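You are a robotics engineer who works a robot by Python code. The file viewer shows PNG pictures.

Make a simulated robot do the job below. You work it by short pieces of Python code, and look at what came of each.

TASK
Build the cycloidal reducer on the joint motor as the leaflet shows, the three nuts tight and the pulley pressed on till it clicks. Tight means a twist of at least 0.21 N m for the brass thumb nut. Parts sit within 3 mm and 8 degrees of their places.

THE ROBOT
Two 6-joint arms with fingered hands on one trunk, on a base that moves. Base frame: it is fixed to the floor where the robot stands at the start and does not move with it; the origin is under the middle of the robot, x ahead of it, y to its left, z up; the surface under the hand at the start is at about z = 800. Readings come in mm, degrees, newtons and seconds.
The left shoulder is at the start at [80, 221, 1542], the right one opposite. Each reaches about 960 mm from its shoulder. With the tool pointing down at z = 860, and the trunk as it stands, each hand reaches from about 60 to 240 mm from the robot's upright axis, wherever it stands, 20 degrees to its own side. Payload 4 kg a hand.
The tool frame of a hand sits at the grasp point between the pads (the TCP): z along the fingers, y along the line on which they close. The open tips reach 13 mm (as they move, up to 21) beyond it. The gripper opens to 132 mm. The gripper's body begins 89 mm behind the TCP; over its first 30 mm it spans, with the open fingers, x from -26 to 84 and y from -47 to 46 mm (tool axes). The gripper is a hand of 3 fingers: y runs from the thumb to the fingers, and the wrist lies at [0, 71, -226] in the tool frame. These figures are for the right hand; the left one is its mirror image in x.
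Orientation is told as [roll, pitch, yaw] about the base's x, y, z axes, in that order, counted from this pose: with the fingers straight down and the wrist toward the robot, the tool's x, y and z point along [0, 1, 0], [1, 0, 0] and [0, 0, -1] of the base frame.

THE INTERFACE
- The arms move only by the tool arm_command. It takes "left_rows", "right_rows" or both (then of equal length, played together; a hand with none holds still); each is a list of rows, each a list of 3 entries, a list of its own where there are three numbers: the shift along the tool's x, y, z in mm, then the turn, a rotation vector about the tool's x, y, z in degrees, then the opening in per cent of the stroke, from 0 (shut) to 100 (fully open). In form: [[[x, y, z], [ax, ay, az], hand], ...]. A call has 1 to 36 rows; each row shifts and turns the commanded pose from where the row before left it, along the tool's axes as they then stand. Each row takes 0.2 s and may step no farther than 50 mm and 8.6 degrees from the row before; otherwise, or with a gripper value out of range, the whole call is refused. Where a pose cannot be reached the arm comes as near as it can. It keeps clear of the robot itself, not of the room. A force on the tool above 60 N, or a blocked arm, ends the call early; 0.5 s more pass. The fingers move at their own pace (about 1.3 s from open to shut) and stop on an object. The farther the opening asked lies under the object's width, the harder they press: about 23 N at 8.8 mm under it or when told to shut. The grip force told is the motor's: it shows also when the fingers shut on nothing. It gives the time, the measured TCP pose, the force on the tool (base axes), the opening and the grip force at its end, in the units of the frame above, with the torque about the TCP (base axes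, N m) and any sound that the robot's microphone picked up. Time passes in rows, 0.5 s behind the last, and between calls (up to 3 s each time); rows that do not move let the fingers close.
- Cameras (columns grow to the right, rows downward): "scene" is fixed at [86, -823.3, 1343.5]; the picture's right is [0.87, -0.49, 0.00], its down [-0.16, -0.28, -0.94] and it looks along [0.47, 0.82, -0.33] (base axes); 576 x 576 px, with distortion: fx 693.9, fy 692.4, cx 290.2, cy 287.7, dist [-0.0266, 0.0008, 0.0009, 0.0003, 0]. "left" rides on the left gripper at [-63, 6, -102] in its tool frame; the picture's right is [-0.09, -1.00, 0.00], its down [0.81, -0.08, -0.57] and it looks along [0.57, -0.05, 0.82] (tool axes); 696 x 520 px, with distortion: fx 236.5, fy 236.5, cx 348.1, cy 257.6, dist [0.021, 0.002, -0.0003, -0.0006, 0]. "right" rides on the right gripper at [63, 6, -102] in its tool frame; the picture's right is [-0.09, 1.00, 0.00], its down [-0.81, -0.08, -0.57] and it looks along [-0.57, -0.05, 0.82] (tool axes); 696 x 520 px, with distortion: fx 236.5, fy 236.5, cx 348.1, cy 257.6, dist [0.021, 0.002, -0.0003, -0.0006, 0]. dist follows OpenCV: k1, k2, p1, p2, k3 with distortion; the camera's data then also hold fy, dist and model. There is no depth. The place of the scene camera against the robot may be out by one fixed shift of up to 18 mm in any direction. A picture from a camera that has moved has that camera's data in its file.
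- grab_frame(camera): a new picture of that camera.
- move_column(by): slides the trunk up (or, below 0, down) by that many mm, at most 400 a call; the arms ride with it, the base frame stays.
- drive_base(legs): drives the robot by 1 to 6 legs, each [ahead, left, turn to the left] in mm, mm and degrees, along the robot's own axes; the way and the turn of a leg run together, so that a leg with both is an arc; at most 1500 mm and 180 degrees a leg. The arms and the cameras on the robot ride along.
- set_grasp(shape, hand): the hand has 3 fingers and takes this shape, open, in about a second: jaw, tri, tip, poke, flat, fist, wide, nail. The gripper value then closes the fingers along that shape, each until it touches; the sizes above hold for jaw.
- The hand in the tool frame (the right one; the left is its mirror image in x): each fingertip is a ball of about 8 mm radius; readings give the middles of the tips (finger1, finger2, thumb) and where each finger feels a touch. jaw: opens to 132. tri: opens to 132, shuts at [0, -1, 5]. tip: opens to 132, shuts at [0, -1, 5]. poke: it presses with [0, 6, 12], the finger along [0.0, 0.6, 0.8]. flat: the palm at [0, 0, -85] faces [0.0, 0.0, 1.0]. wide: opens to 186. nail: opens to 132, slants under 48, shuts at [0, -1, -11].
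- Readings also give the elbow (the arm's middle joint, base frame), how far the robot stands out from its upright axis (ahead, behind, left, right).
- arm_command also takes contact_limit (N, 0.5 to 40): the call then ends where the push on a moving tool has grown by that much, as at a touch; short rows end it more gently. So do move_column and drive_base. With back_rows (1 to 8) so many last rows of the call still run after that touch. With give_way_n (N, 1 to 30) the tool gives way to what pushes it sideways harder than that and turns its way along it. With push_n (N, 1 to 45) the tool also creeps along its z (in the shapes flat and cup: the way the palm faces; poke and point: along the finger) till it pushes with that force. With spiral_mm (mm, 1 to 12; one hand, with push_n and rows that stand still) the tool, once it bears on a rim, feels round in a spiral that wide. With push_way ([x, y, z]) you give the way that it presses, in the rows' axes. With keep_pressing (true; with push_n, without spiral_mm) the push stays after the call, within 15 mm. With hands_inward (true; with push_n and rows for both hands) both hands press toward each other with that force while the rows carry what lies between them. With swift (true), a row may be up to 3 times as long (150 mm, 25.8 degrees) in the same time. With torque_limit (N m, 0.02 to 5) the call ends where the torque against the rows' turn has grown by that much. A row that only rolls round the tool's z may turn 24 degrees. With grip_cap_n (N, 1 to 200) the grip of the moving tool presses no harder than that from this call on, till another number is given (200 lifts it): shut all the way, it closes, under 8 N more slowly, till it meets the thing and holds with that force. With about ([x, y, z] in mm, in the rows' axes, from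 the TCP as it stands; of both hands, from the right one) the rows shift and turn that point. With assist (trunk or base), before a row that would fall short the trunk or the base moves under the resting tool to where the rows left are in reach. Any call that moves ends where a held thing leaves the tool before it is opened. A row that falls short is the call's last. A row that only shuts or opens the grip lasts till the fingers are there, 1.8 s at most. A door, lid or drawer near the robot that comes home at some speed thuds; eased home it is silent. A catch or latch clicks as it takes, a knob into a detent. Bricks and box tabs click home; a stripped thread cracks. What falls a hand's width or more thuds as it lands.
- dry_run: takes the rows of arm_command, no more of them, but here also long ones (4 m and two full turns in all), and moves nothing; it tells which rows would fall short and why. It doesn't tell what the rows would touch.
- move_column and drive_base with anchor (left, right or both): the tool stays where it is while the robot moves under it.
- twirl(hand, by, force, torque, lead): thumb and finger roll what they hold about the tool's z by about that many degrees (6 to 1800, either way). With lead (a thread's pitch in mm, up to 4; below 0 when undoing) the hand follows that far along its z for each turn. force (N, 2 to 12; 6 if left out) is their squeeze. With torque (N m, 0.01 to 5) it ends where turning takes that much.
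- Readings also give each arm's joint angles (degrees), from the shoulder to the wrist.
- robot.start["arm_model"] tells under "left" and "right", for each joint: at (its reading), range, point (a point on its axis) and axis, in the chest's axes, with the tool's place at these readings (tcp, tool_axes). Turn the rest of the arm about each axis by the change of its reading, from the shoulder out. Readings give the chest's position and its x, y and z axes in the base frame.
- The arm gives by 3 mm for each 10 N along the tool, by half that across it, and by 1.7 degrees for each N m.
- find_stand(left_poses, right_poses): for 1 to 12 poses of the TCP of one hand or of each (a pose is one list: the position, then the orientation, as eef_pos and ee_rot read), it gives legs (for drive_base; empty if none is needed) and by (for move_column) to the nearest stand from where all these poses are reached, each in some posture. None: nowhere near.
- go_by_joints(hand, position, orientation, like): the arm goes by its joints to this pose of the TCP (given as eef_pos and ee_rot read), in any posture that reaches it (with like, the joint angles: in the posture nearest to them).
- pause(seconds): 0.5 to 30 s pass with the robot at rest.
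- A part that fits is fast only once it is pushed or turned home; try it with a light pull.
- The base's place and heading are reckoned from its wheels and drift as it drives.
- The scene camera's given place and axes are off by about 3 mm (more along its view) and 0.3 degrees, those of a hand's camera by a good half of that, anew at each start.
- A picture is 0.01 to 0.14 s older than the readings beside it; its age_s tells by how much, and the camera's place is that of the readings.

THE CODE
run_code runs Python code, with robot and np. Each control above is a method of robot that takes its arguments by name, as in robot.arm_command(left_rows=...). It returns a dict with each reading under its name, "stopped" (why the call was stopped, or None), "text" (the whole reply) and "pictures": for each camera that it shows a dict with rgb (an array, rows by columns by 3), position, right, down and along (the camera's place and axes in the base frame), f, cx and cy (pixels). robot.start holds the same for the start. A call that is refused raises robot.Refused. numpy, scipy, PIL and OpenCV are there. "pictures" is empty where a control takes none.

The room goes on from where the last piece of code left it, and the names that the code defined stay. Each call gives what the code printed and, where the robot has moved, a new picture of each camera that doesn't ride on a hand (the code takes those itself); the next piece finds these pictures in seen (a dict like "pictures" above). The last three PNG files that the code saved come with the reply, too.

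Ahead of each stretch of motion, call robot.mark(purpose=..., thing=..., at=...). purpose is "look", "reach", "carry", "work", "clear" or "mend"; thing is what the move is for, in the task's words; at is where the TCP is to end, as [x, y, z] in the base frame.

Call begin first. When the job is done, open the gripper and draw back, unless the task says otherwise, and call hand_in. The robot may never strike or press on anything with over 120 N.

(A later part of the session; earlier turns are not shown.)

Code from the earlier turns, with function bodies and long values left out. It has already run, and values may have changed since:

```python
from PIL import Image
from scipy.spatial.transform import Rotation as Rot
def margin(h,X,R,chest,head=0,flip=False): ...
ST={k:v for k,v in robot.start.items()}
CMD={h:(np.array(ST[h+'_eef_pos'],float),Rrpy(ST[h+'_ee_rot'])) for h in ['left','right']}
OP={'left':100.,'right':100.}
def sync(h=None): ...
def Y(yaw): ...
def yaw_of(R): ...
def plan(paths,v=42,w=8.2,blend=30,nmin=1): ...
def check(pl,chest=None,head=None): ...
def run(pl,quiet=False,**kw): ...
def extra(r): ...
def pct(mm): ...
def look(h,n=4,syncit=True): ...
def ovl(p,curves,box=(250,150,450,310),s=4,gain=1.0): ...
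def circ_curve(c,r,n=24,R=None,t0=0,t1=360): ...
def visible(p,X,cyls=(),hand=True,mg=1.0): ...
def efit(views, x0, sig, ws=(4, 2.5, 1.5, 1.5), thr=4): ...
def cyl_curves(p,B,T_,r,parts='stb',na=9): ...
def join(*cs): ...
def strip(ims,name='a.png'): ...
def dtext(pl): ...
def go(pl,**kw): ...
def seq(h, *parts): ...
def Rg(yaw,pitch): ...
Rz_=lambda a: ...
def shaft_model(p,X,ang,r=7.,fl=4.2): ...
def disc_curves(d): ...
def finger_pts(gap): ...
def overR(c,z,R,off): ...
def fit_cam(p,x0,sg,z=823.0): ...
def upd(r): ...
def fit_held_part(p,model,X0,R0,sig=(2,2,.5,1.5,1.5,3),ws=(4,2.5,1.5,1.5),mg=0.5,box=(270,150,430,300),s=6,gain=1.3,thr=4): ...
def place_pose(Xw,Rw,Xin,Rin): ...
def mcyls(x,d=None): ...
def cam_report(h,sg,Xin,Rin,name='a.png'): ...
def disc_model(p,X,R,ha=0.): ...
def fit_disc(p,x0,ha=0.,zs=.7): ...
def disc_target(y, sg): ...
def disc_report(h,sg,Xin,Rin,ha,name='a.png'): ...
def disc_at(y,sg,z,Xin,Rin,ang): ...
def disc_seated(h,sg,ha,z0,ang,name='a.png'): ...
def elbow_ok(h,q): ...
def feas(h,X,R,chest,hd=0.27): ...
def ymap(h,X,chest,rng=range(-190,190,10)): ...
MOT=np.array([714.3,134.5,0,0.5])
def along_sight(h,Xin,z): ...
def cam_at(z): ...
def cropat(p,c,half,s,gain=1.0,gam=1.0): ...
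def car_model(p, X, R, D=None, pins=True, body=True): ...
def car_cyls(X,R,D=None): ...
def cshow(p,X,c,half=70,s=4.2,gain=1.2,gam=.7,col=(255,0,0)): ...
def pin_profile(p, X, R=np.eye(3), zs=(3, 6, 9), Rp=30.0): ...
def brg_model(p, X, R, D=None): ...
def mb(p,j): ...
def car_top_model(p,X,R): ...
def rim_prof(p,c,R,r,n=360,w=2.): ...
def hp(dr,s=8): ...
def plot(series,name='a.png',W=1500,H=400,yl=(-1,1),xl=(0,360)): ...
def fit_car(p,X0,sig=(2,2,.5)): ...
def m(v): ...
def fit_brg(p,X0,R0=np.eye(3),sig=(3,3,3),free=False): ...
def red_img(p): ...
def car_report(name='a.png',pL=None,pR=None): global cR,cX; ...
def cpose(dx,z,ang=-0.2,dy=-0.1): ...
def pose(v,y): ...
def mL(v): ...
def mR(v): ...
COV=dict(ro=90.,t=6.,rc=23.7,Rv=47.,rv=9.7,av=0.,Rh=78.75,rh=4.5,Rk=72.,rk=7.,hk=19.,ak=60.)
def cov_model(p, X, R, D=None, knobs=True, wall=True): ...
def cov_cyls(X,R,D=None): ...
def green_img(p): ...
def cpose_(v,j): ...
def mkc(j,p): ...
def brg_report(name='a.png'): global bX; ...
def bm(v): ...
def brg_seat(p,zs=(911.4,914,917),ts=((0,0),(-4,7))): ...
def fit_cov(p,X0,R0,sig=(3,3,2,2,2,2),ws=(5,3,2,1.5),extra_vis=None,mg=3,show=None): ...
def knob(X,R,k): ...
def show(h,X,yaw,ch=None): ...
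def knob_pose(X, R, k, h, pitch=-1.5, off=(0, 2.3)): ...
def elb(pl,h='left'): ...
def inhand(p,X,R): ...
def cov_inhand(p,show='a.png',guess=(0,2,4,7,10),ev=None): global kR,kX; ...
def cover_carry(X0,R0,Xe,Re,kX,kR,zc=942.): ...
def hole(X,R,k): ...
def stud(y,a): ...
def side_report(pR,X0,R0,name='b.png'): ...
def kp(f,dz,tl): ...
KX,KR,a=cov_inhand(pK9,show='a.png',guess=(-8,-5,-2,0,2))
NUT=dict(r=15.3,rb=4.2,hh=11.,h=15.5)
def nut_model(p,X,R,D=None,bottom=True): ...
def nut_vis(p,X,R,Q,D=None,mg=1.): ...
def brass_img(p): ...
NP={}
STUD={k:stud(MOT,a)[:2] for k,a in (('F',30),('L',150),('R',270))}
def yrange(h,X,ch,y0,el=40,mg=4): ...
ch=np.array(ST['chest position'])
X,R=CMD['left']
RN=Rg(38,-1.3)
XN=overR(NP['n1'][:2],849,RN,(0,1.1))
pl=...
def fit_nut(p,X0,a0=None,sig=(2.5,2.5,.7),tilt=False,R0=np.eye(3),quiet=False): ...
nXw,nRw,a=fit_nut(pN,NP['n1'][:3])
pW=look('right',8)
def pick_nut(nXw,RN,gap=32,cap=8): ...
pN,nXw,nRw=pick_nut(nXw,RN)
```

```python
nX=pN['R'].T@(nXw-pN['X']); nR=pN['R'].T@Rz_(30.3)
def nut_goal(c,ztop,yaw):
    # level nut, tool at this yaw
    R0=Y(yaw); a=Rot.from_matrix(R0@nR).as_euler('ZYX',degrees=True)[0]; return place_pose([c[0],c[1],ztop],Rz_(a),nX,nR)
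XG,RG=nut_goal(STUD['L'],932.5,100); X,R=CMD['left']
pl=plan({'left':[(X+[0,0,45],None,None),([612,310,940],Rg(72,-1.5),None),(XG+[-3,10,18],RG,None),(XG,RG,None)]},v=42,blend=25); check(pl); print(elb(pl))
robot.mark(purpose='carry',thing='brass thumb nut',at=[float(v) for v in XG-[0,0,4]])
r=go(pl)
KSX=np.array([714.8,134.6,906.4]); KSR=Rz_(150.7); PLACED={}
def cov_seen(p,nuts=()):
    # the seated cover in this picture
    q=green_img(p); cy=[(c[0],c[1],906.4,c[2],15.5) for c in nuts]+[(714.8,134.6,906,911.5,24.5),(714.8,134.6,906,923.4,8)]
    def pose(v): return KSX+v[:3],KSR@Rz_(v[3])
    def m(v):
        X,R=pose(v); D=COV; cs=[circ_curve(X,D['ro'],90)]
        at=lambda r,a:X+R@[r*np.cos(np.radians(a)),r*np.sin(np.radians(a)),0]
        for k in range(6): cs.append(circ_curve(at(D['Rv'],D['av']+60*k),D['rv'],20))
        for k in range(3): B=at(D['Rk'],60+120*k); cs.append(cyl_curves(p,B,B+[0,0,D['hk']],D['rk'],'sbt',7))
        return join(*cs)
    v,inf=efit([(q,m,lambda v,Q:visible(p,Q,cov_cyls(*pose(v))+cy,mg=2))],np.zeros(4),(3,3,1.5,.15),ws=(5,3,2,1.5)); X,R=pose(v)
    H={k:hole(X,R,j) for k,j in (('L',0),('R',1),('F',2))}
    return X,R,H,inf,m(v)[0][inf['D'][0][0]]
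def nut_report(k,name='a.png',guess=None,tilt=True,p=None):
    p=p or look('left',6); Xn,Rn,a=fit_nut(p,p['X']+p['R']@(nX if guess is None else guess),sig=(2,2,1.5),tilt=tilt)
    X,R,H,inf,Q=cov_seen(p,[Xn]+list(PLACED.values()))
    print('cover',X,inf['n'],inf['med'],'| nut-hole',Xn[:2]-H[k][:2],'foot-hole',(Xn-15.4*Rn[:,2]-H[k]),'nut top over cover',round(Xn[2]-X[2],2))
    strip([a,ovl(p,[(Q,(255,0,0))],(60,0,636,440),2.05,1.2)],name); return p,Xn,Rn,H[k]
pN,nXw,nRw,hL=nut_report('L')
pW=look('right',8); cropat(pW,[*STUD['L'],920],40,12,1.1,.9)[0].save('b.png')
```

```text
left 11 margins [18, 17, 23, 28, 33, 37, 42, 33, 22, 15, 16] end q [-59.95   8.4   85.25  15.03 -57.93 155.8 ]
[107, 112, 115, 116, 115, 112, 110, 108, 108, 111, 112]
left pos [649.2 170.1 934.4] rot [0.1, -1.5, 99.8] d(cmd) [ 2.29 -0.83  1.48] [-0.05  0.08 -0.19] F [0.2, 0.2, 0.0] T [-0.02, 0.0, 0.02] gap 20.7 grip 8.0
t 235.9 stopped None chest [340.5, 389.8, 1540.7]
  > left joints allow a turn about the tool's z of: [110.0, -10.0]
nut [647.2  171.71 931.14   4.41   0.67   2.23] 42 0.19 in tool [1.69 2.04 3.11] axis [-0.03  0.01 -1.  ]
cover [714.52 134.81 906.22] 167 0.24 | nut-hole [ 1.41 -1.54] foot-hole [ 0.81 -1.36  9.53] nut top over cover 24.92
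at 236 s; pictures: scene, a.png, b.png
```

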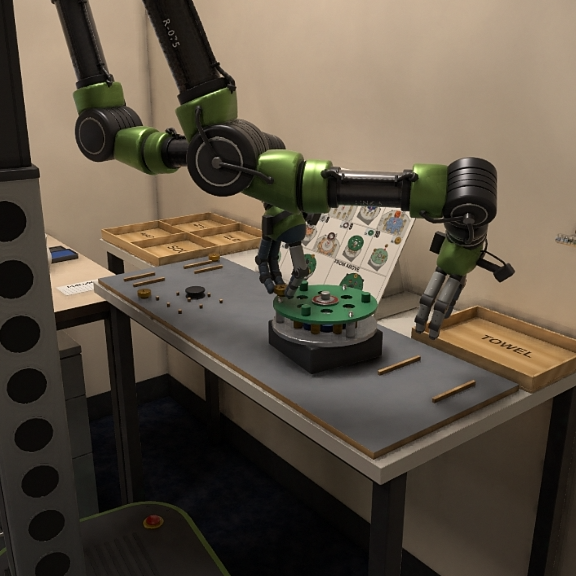

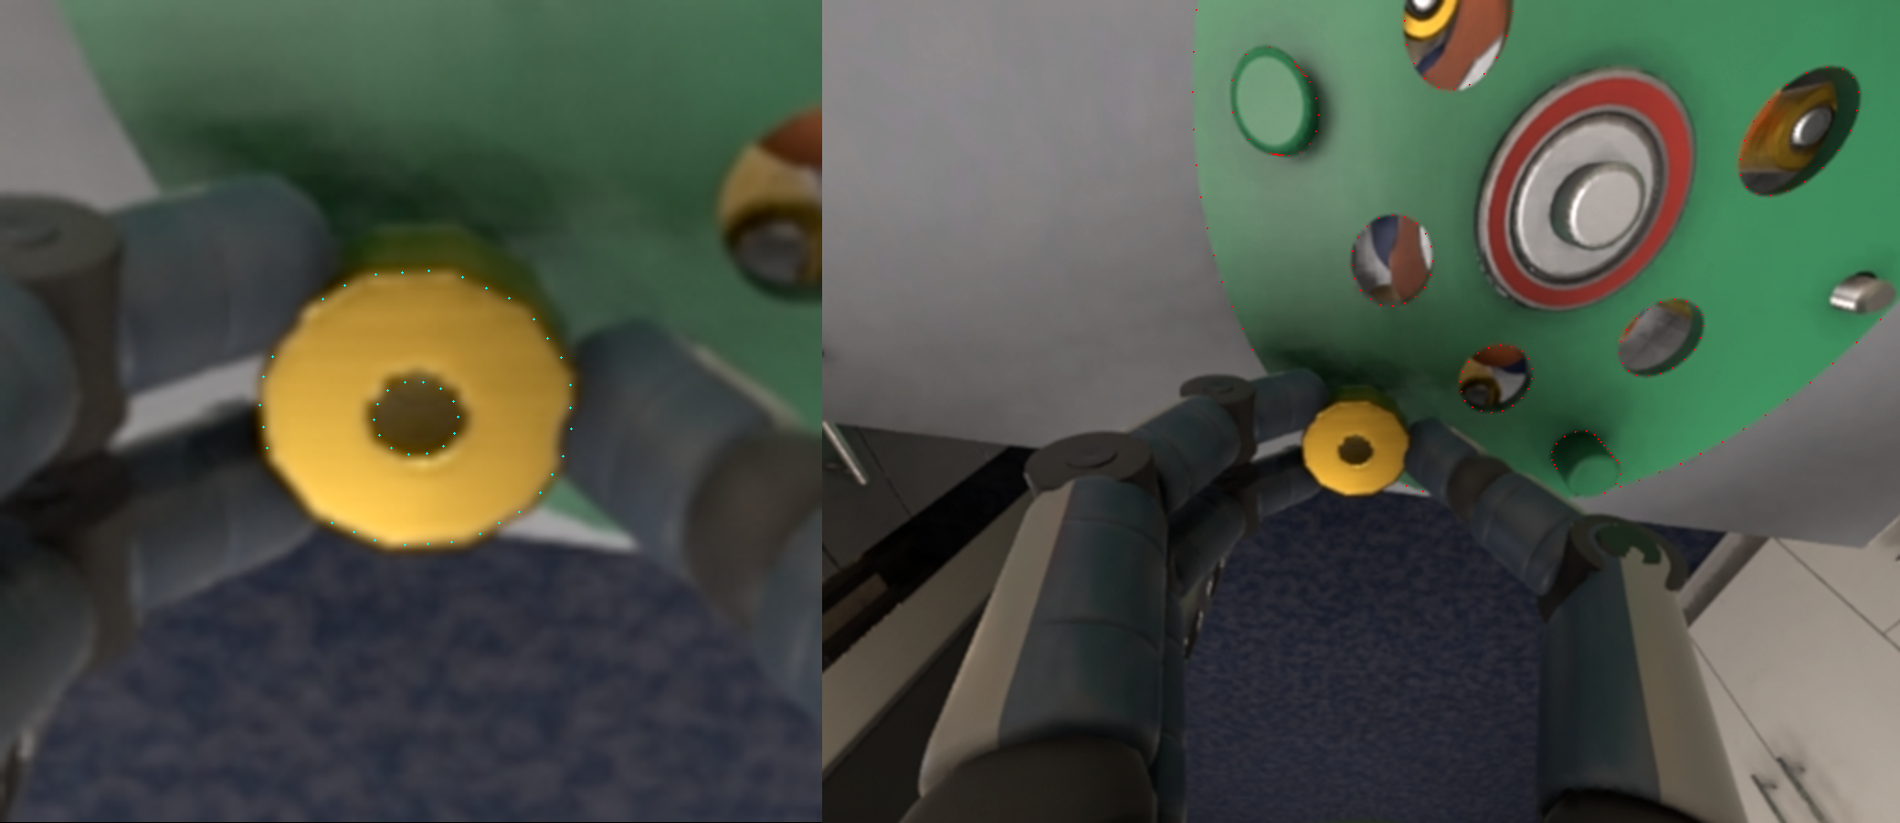

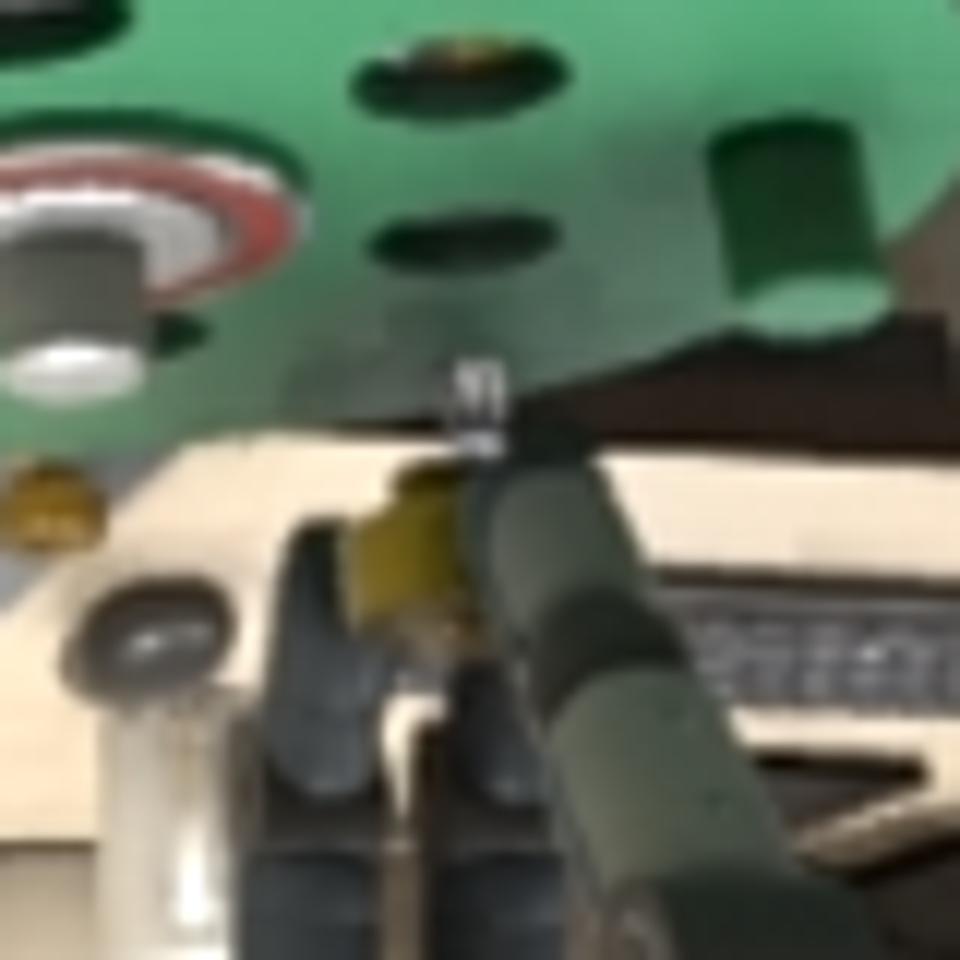

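```python
def to_x0(p,Xn,x0=0.1):
    c=p['R'].T@(p['position']-p['X']); t=p['R'].T@(Xn-p['X']); return c+(t-c)*(x0-c[0])/(t[0]-c[0])
nX=to_x0(pN,nXw); print(nX); nXw=pN['X']+pN['R']@nX; d=hL-nXw; d[2]=0; print(d,nXw[2]-15.4-hL[2])
X,R=CMD['left']
ps=[(X+d*f+[0,0,-dz],R,0.) for f,dz in [(.5,.8),(1,1.8),(1,2.8),(1,3.7),(1,4.6),(1,5.4),(1,6.2),(1,7),(1,7.8),(1,8.6),(1,9.4),(1,10.2)]]
r=go({'left':ps},contact_limit=3)
pN,nXw,nRw,hL=nut_report('L'); t=to_x0(pN,nXw); w=pN['X']+pN['R']@t; print('in tool',t,'nut-hole',w-hL,'foot over cover',w[2]-15.4-hL[2])
pW=look('right',8); cropat(pW,[*STUD['L'],920],40,12,1.1,.9)[0].save('b.png')
```

```text
[0.1  2.14 0.48]
[-2.97  1.24  0.  ] 12.149046437705579
left pos [645.1 171.  927.2] rot [0.1, -1.4, 99.7] d(cmd) [0. 0. 0.] [0. 0. 0.] F [2.0, 0.6, -1.4] T [-0.01, -0.03, 0.0] gap 20.7 grip 8.3
t 237.8 stopped stopped in row 7 (left hand): the force on the tool changed by as much as was asked; the commanded pose now lies on the row's line, as far along as the tool got chest [341.7, 387.8, 1540.3]
  > left joints allow a turn about the tool's z of: [120.0, -10.0]
  > stopped in row 7 (left hand): the force on the tool changed by as much as was asked; the commanded pose now lies on the row's line, as far along as the tool got
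nut [643.38 172.32 924.39   2.74  -0.11   1.  ] 42 0.2 in tool [1.19 2.17 2.96] axis [-0.02  0.02 -1.  ]
cover [713.89 133.84 905.91] 166 0.25 | nut-hole [-1.82 -0.02] foot-hole [-2.09 -0.05  3.08] nut top over cover 18.48
in tool [0.1  2.24 1.15] nut-hole [-0.75  0.19 20.29] foot over cover 4.89098092104814
at 238 s; pictures: scene, a.png, b.png
```

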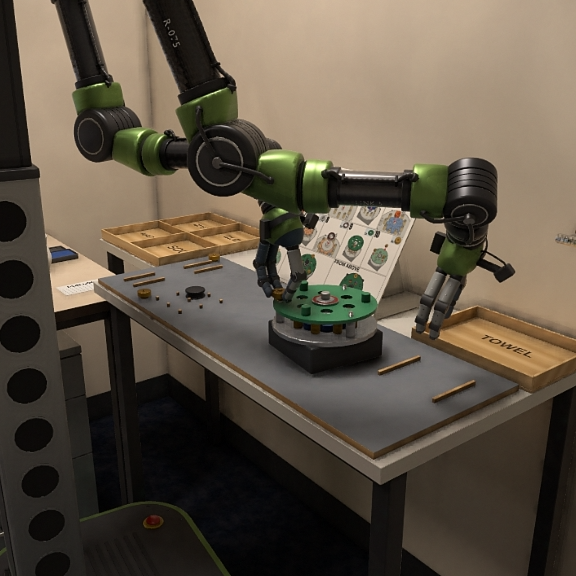

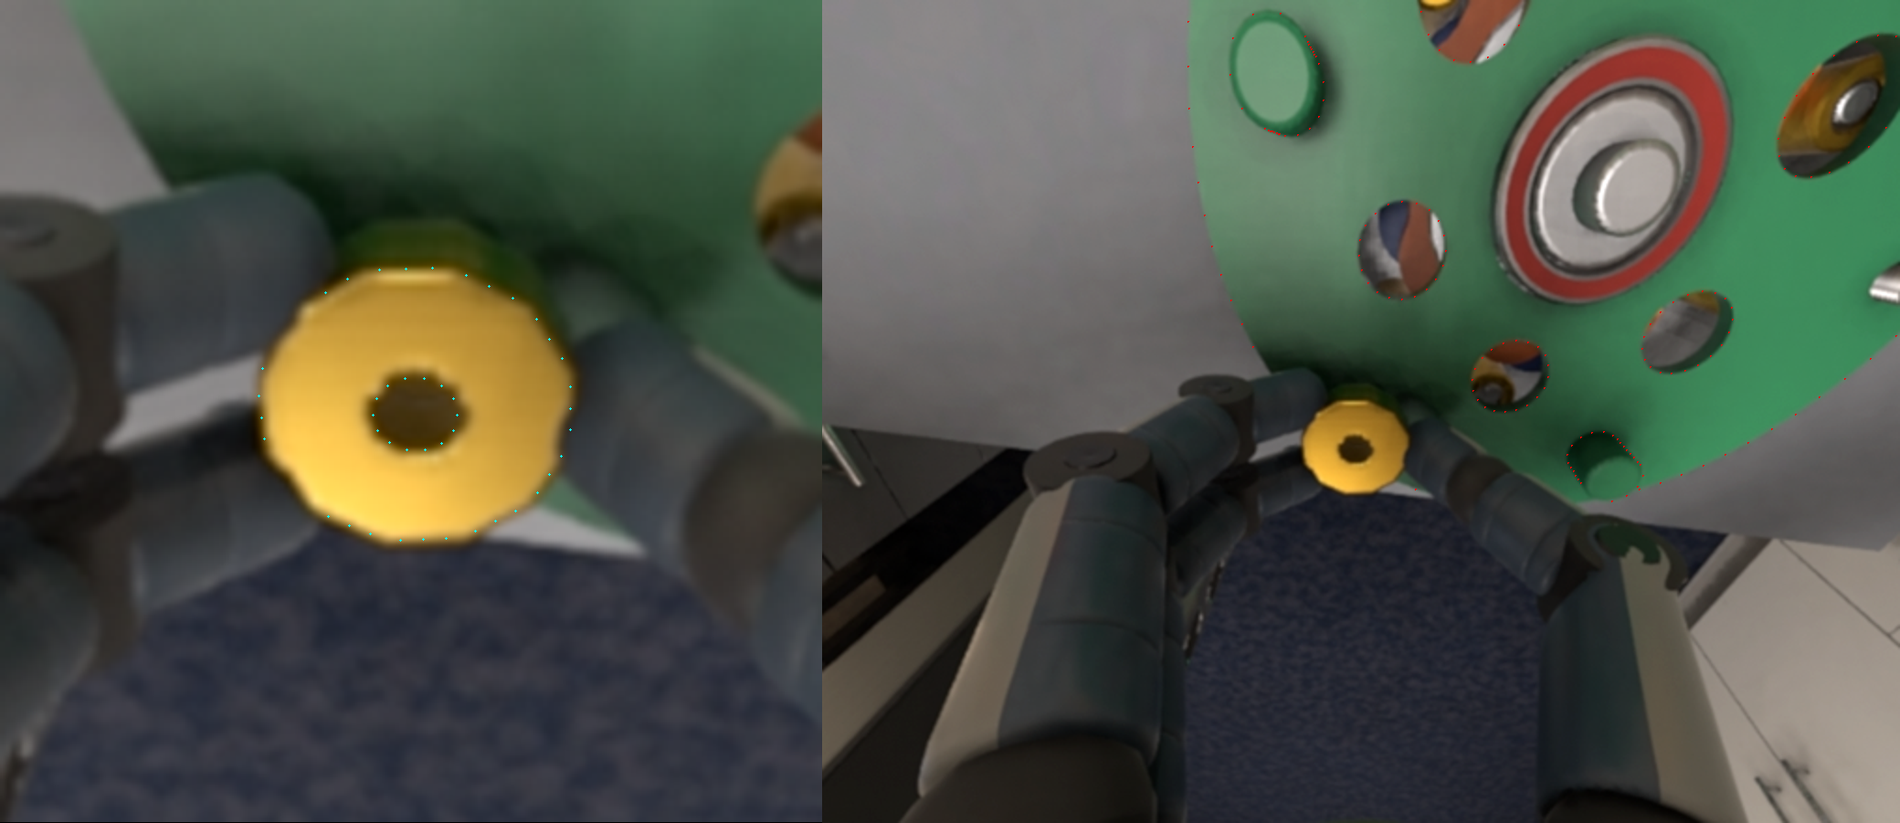

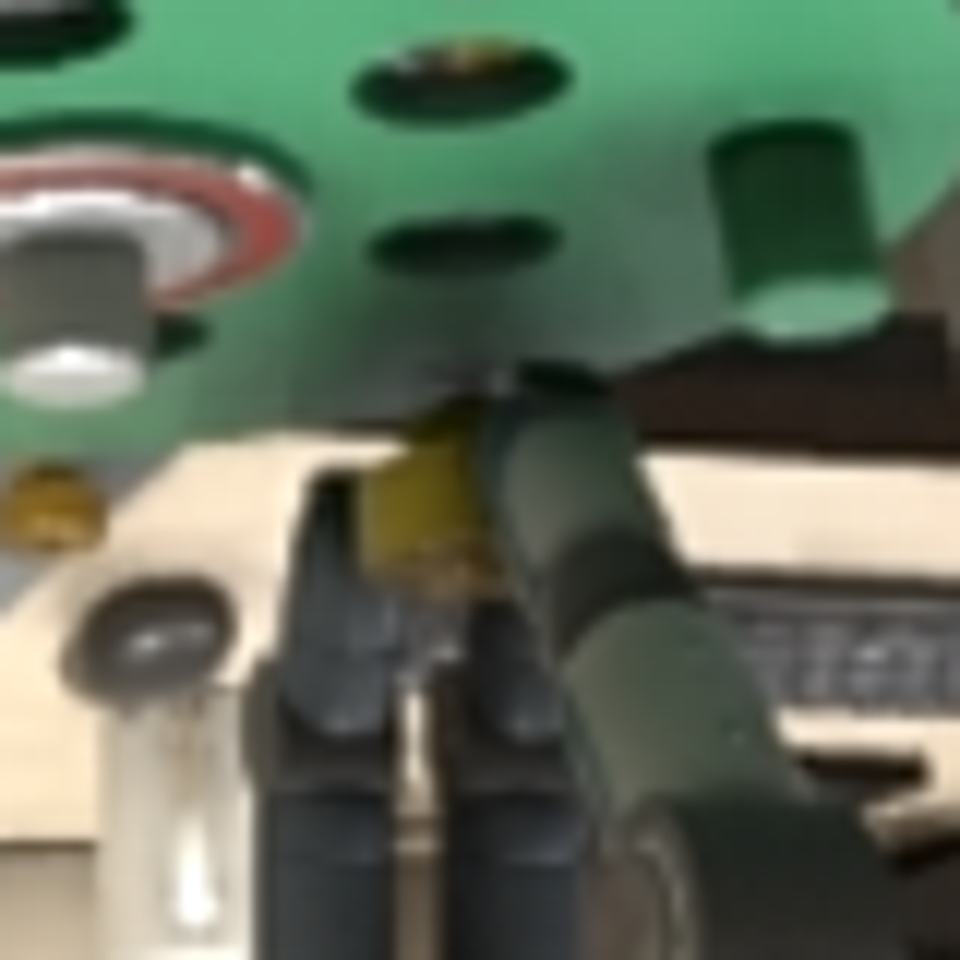

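```python
robot.mark(purpose='work',thing='brass thumb nut',at=[float(v) for v in CMD['left'][0]-[0,0,5]])
r=upd(robot.twirl(hand='left',by=180,force=8,torque=0.26,lead=1.75)); sync('left'); print(r['text'])
OP['left']=pct(ST['left_finger_gap'])
pN,nXw,nRw,hL=nut_report('L',tilt=False)
pW=look('right',8); cropat(pW,[*STUD['L'],920],40,12,1.1,.9)[0].save('b.png')
```

```text
time_s: 260.7
left_eef_pos: [644.4, 172.9, 927.7]
left_ee_rot: [1.4, -0.8, 40.0]
left_ft_force: [-0.6, -0.1, 0.1]
left_mean force: [-0.36, -0.15, -0.15]
left_wrist_torque: [-0.03, 0.0, 0.01]
left_finger_gap: 30.4
left_gripper_force: 0.2
left_shape: tip
left_fingertips: [[-12.0, 22.8, 6.4], [12.3, 23.1, 4.5], [0.0, -24.5, 3.8]]
left_joint angles: [-55.2, 17.0, 0.0, 73.0, 39.2, -88.0, 94.6]
left_elbow: [498.2, 493.9, 1192.7]
right_eef_pos: [803.2, -59.3, 923.6]
right_ee_rot: [-13.7, -0.8, -150.2]
right_ft_force: [0.4, -0.3, -0.6]
right_mean force: [-0.06, -0.02, 0.01]
right_wrist_torque: [-0.01, -0.04, 0.0]
right_finger_gap: 69.9
right_gripper_force: 0.1
right_shape: tip
right_fingertips: [[11.8, 43.5, 4.8], [-12.2, 42.9, 5.0], [-0.4, -42.5, 3.8]]
right_joint angles: [41.7, 13.4, 0.0, 76.6, 41.0, -88.1, 113.0]
right_elbow: [511.9, 89.9, 1183.6]
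trunk travel left (down, up): [-793.0, 47.0]
robot x, y, heading: [335.0, 391.3, 0.3]
stands out: [537.0, 290.0, 318.0, 599.0]
chest position: [341.4, 387.6, 1540.3]
chest axes: [[1.0, 0.0059, -0.0019], [-0.0059, 1.0, 0.0017], [0.0019, -0.0017, 1.0]]
fingers rolled: 180.0
strokes: 4
nut [644.68 174.19 925.28   9.58] 50 0.14 in tool [1.27 1.01 2.49] axis [ 0.03  0.01 -1.  ]
cover [714.32 134.97 906.51] 142 0.25 | nut-hole [-0.92  0.75] foot-hole [-0.92  0.75  3.36] nut top over cover 18.76
at 261 s; pictures: scene, a.png, b.png
```

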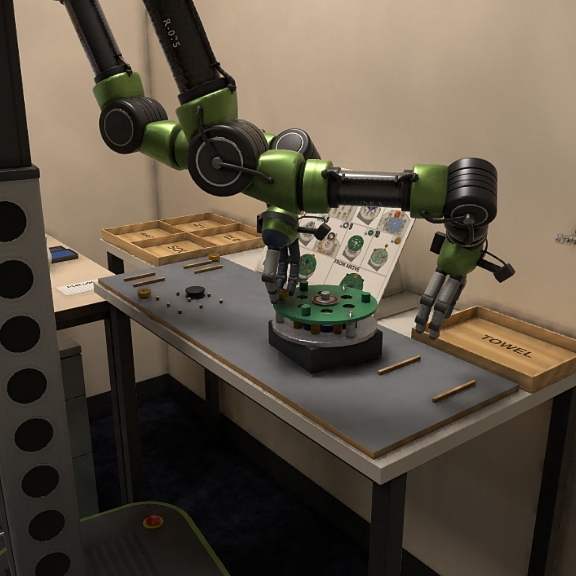

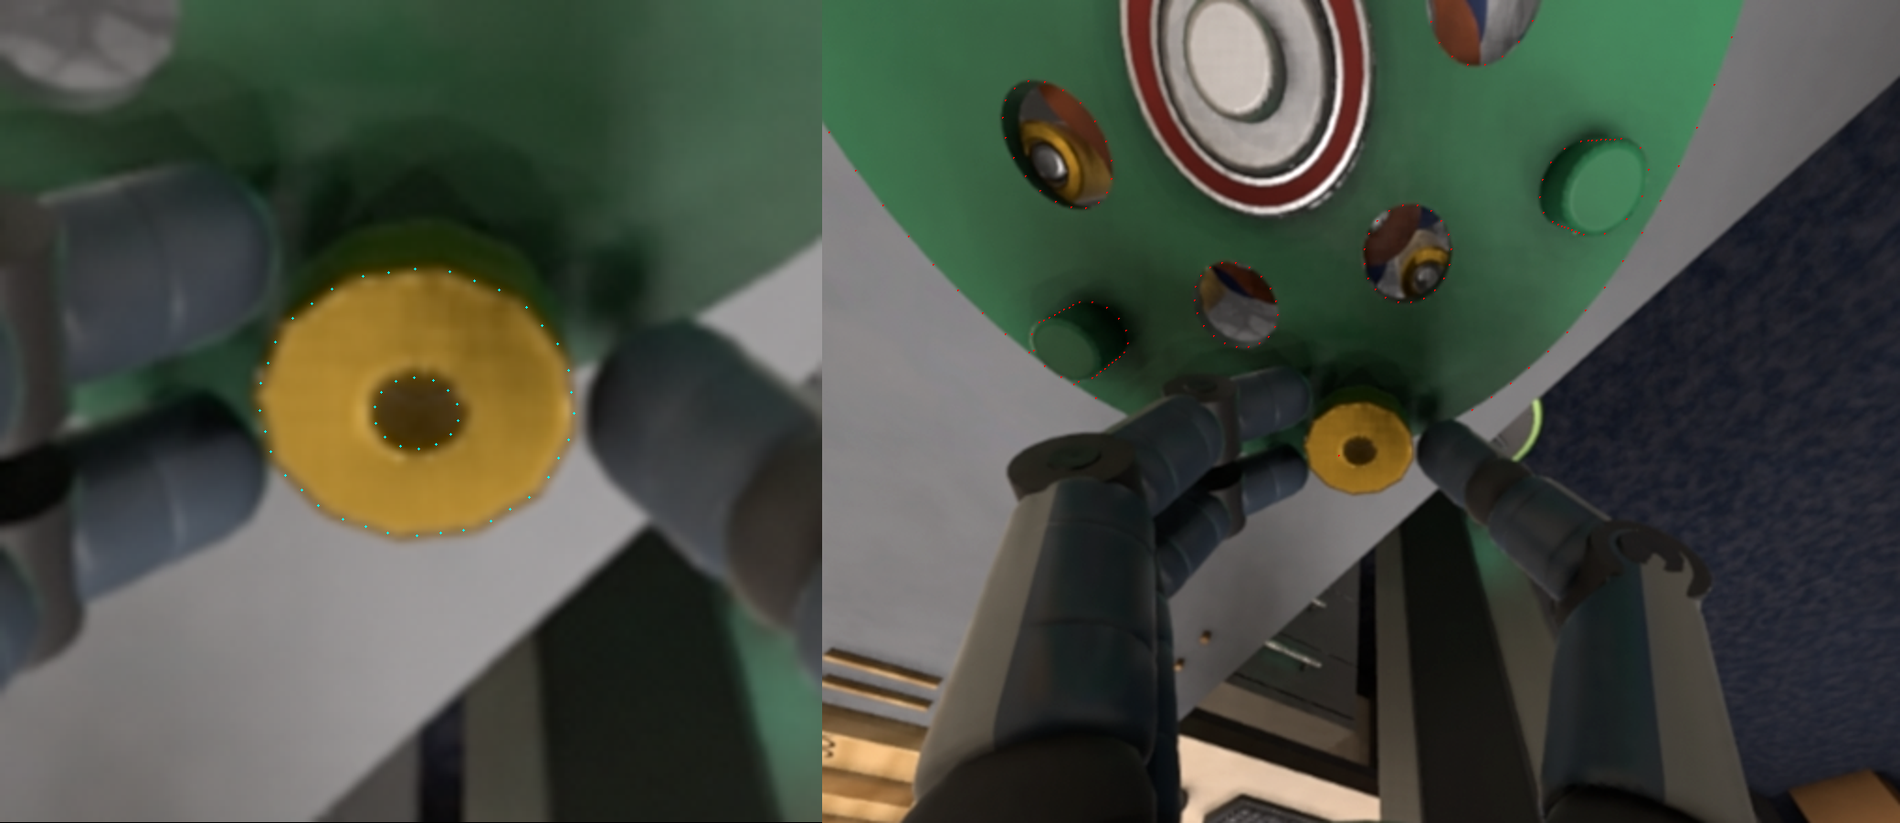

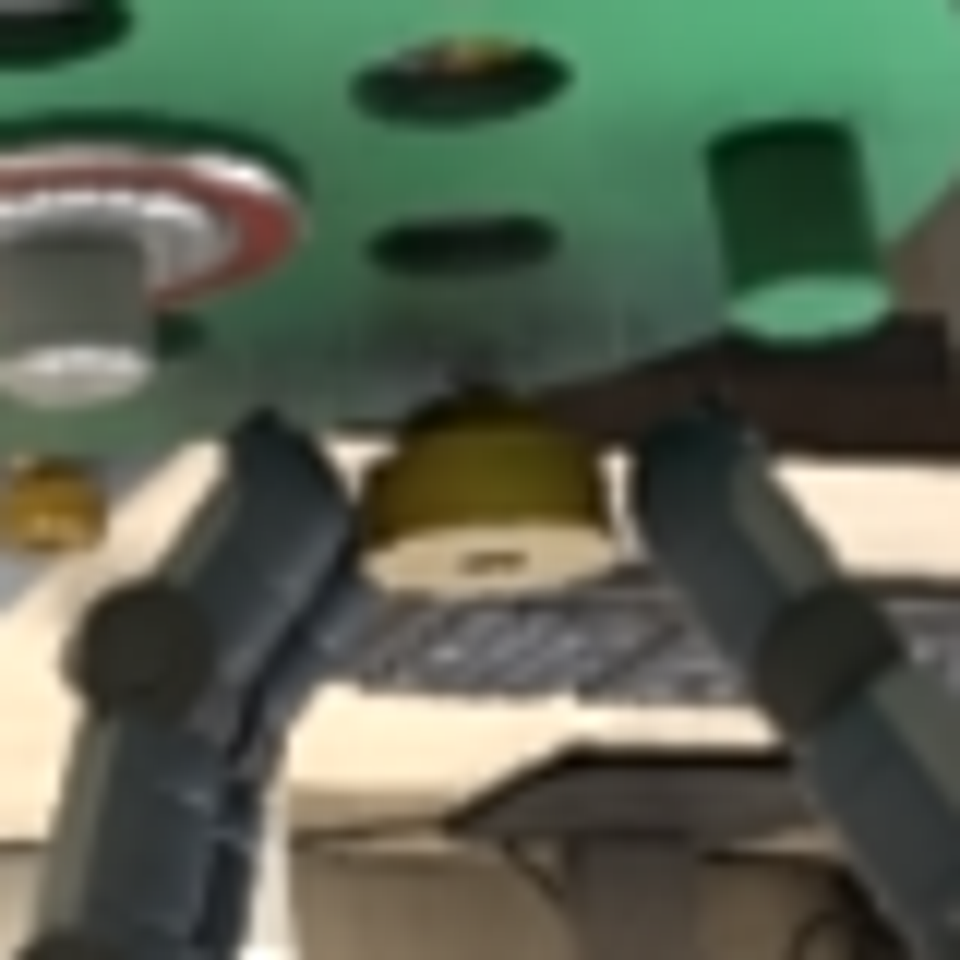

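```python
def nut_on(k,p=None,name='a.png',quiet=False):
    # nut on its stud: where the sight line to its top meets the stud's axis
    p=p or look('left',6); Xn,Rn,a=fit_nut(p,p['X']+p['R']@[0.5,1.1,1.8],sig=(2.5,2.5,2.5),quiet=True)
    X,R,H,inf,Q=cov_seen(p,[Xn]+[v for kk,v in PLACED.items() if kk!=k]); o=p['position']; d=Xn-o
    t=((H[k]-o)[:2]@d[:2])/(d[:2]@d[:2]); T=o+d*t; ang=Rot.from_matrix(Rn).as_euler('ZYX',degrees=True)[0]%30
    print('nut top',T,'side miss',(T-H[k])[:2],'top over cover',round(T[2]-X[2],2),'angle mod 30',round(ang,1),'in tool',p['R'].T@(T-p['X']),'cover z',round(X[2],2),inf['n'],inf['med'])
    strip([a,ovl(p,[(Q,(255,0,0))],(60,0,636,440),2.05,1.2)],name)
    return np.r_[(T[:2]+H[k][:2])/2,T[2]],T[2]-X[2]
NOFF=np.array([0.1,1.2,1.0])
def npose(T,yaw): R=Rg(yaw,-0.6); return T-R@NOFF,R
def turn_rows(T,y0,y1,op,dz=0.,step=16.):
    n=max(1,int(np.ceil(abs(y1-y0)/step))); s=np.arange(1,n+1)/n; s=.7*s+.3*(.5-.5*np.cos(np.pi*s))
    return [(*npose(T+[0,0,dz*u],y0+(y1-y0)*u),op) for u in s]
def stroke_rows(T,ynow,hi,lo,n,pitch,gap=31):
    ps=[]; T=np.array(T,float); O=pct(gap)
    for i in range(n):
        ps+=turn_rows(T,ynow,hi,O,step=20); ps+=[(*ps[-1][:2],0.)]
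        dz=-pitch*(hi-lo)/360; ps+=turn_rows(T,hi,lo,0.,dz); T[2]+=dz; ps+=[(*ps[-1][:2],O)]; ynow=lo
    return ps
T,hgt=nut_on('L',pN)
ps=stroke_rows(T,yaw_of(CMD['left'][1]),100,2,2,1.7); print(len(ps)); print(dtext({'left':ps}))
```

```text
nut top [645.48 173.32 927.16] side miss [-0.12 -0.11] top over cover 20.65 angle mod 30 8.3 in tool [0.14 1.09 0.57] cover z 906.51 142 0.25
27
every row is in reach
at 261 s; pictures: scene, a.png
```

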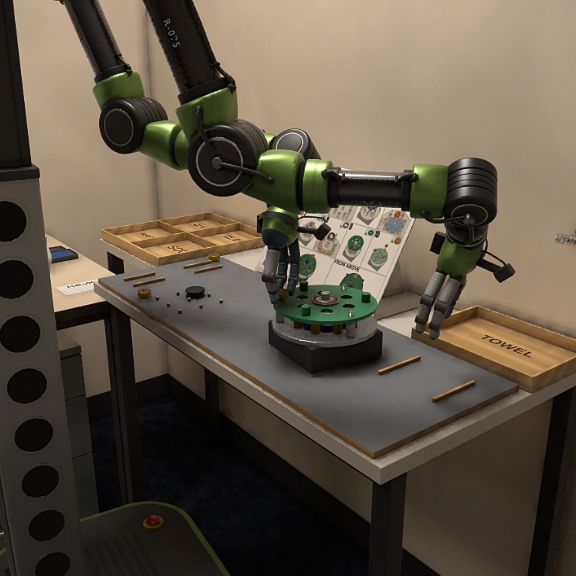

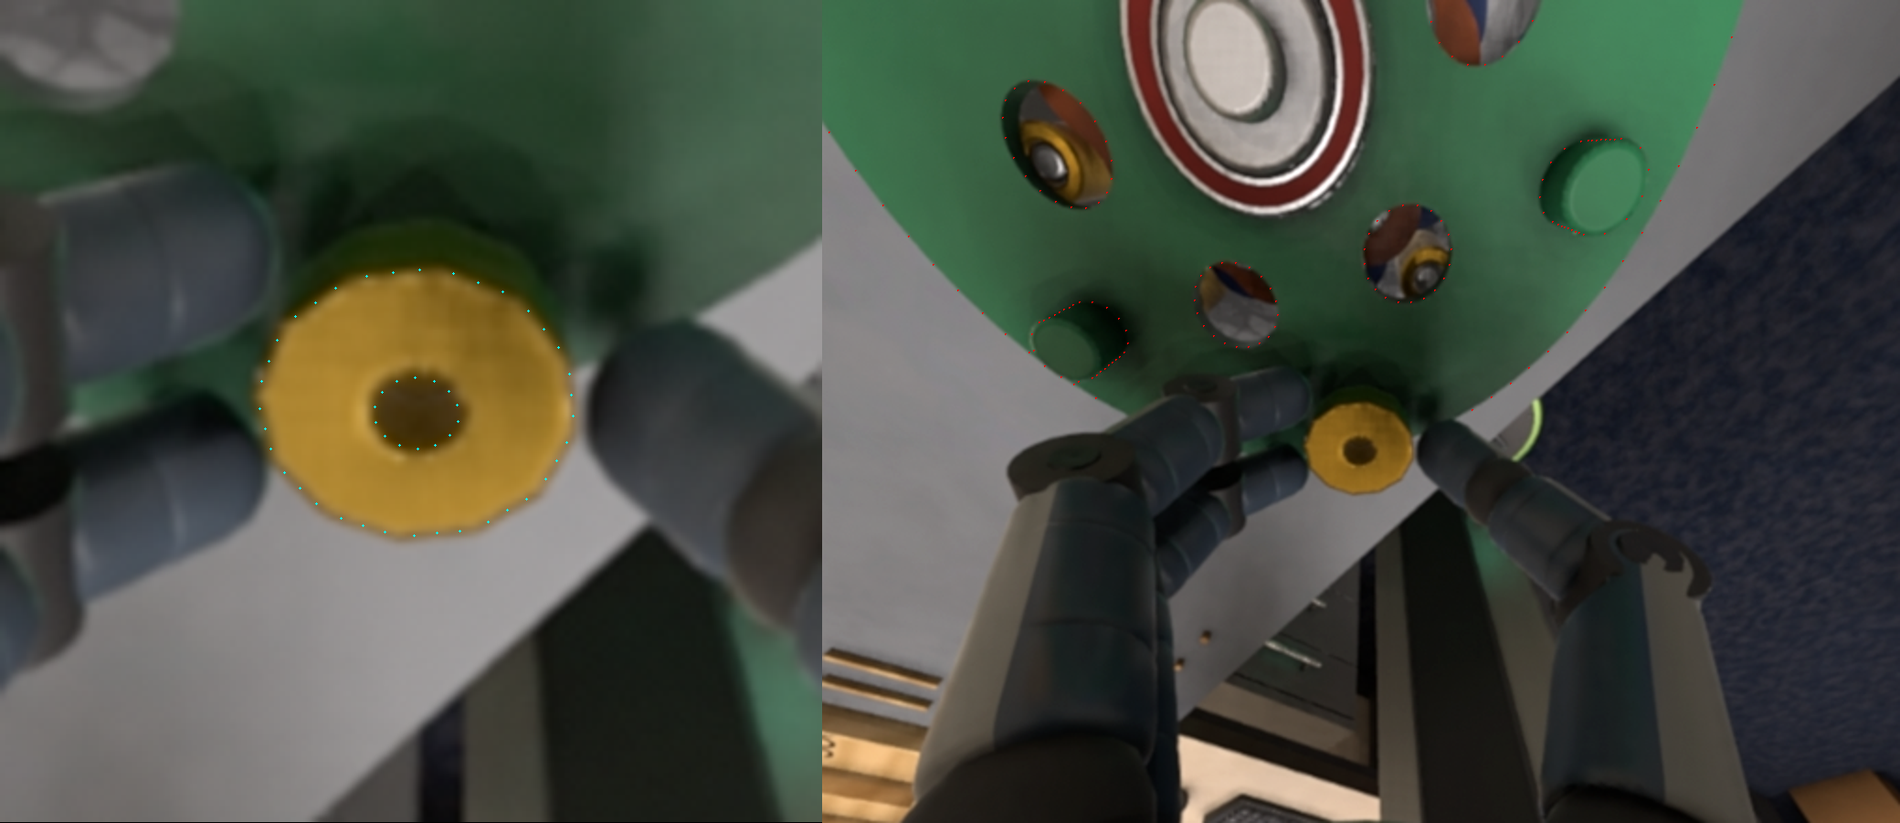

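```python
t0=ST['time_s']
r=go({'left':ps},swift=True,torque_limit=0.2,grip_cap_n=9); print(ST['time_s']-t0)
T,hgt=nut_on('L')
```

```text
left pos [644.5 173.7 927.2] rot [0.2, -0.4, 1.9] d(cmd) [ 0.17  0.46 -0.02] [ 0.19  0.21 -0.1 ] F [1.1, -0.1, -0.3] T [0.02, -0.01, 0.02] gap 30.0 grip 0.1
t 268.5 stopped None chest [341.6, 387.3, 1540.3]
  > left joints allow a turn about the tool's z of: [20.0, -110.0]
7.800000000000011
nut top [646.14 173.82 925.59] side miss [-0.13 -0.01] top over cover 19.51 angle mod 30 28.5 in tool [0.13 0.87 1.22] cover z 906.09 127 0.27
at 268 s; pictures: scene, a.png
```

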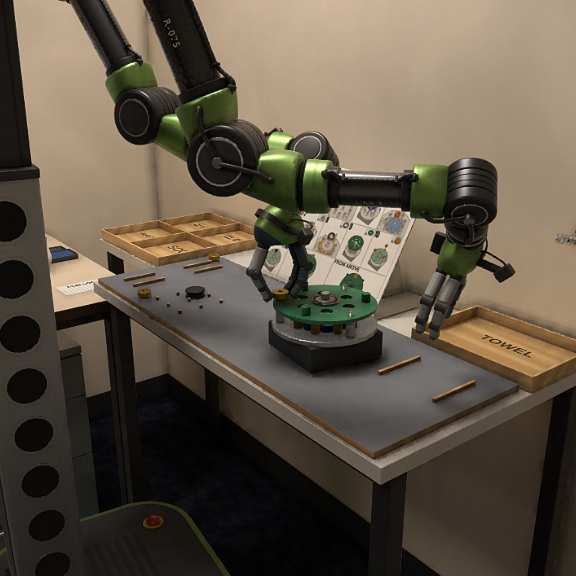

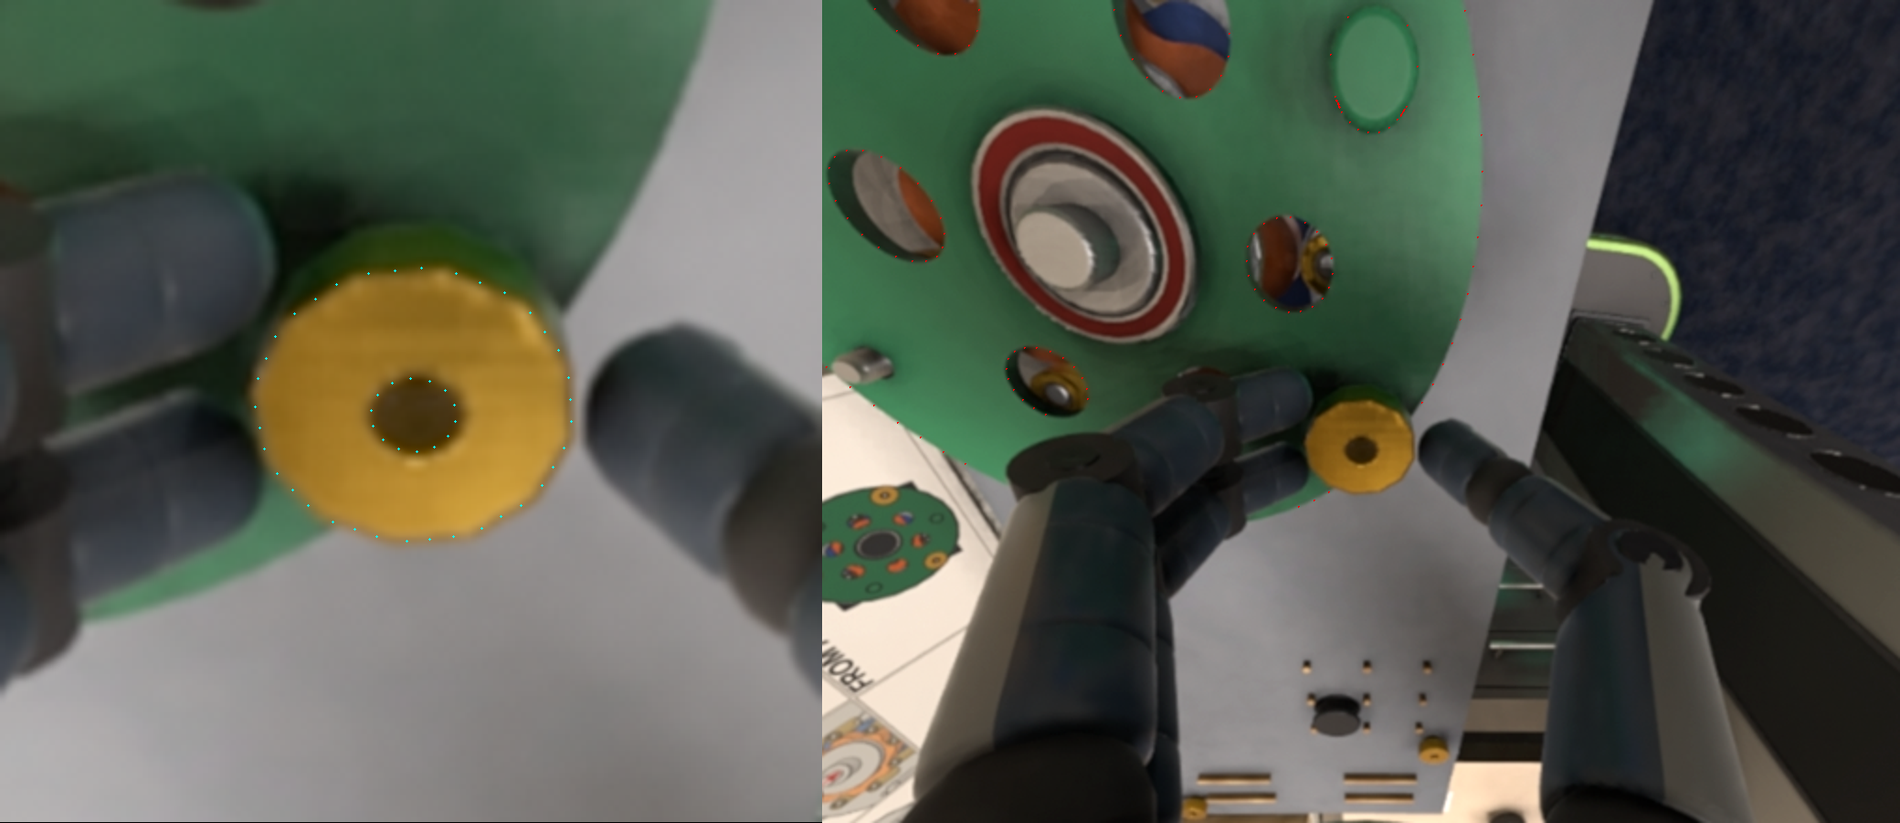

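```python
def screw(k,hi,lo,calls,tl=0.15,cap=9,stop_h=None):
    global T,hgt
    for i in range(calls):
        n=2
        ps=stroke_rows(T,yaw_of(CMD['left'][1]),hi,lo,n,2.0)
        r=go({'left':ps},swift=True,torque_limit=tl,grip_cap_n=cap)
        if r['stopped']: return r
        T,hgt=nut_on(k)
        if stop_h and hgt<stop_h: break
    return r
r=screw('L',104,-8,3,stop_h=16.3)
```

```text
left pos [643.4 174.  924.9] rot [0.1, -0.4, -7.8] d(cmd) [-1.6   0.11 -0.44] [0.13 0.18 0.2 ] F [-0.6, -0.2, -0.5] T [-0.02, -0.01, 0.05] gap 31.5 grip 0.1
t 276.5 stopped None chest [341.5, 387.4, 1540.3]
  > left joints allow a turn about the tool's z of: [10.0, -120.0]
nut top [646.62 173.75 925.46] side miss [-0.05  0.  ] top over cover 18.88 angle mod 30 4.0 in tool [0.16 2.33 0.02] cover z 906.58 138 0.24
left pos [643.8 173.5 923.7] rot [-0.1, -0.9, -8.1] d(cmd) [-1.64 -0.32 -1.5 ] [-0.14 -0.28 -0.1 ] F [-0.3, 0.2, 0.0] T [-0.01, -0.01, -0.03] gap 30.8 grip 0.1
t 285.0 stopped None chest [341.5, 387.3, 1540.3]
  > left joints allow a turn about the tool's z of: [10.0, -120.0]
nut top [646.79 173.53 924.56] side miss [-0.07  0.01] top over cover 18.22 angle mod 30 3.2 in tool [ 0.42  1.21 -0.71] cover z 906.34 144 0.28
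left pos [644.4 173.1 924.1] rot [0.2, -0.6, -8.2] d(cmd) [-1.21 -0.49 -0.21] [ 0.2  -0.03 -0.2 ] F [0.6, -0.4, -0.4] T [0.01, 0.01, 0.0] gap 28.5 grip 0.1
t 293.4 stopped None chest [341.6, 387.3, 1540.3]
  > left joints allow a turn about the tool's z of: [10.0, -120.0]
nut top [646.13 172.62 923.55] side miss [-0.1   0.01] top over cover 17.46 angle mod 30 2.4 in tool [-0.13  1.28  0.67] cover z 906.09 139 0.25
at 293 s; pictures: scene, a.png
```

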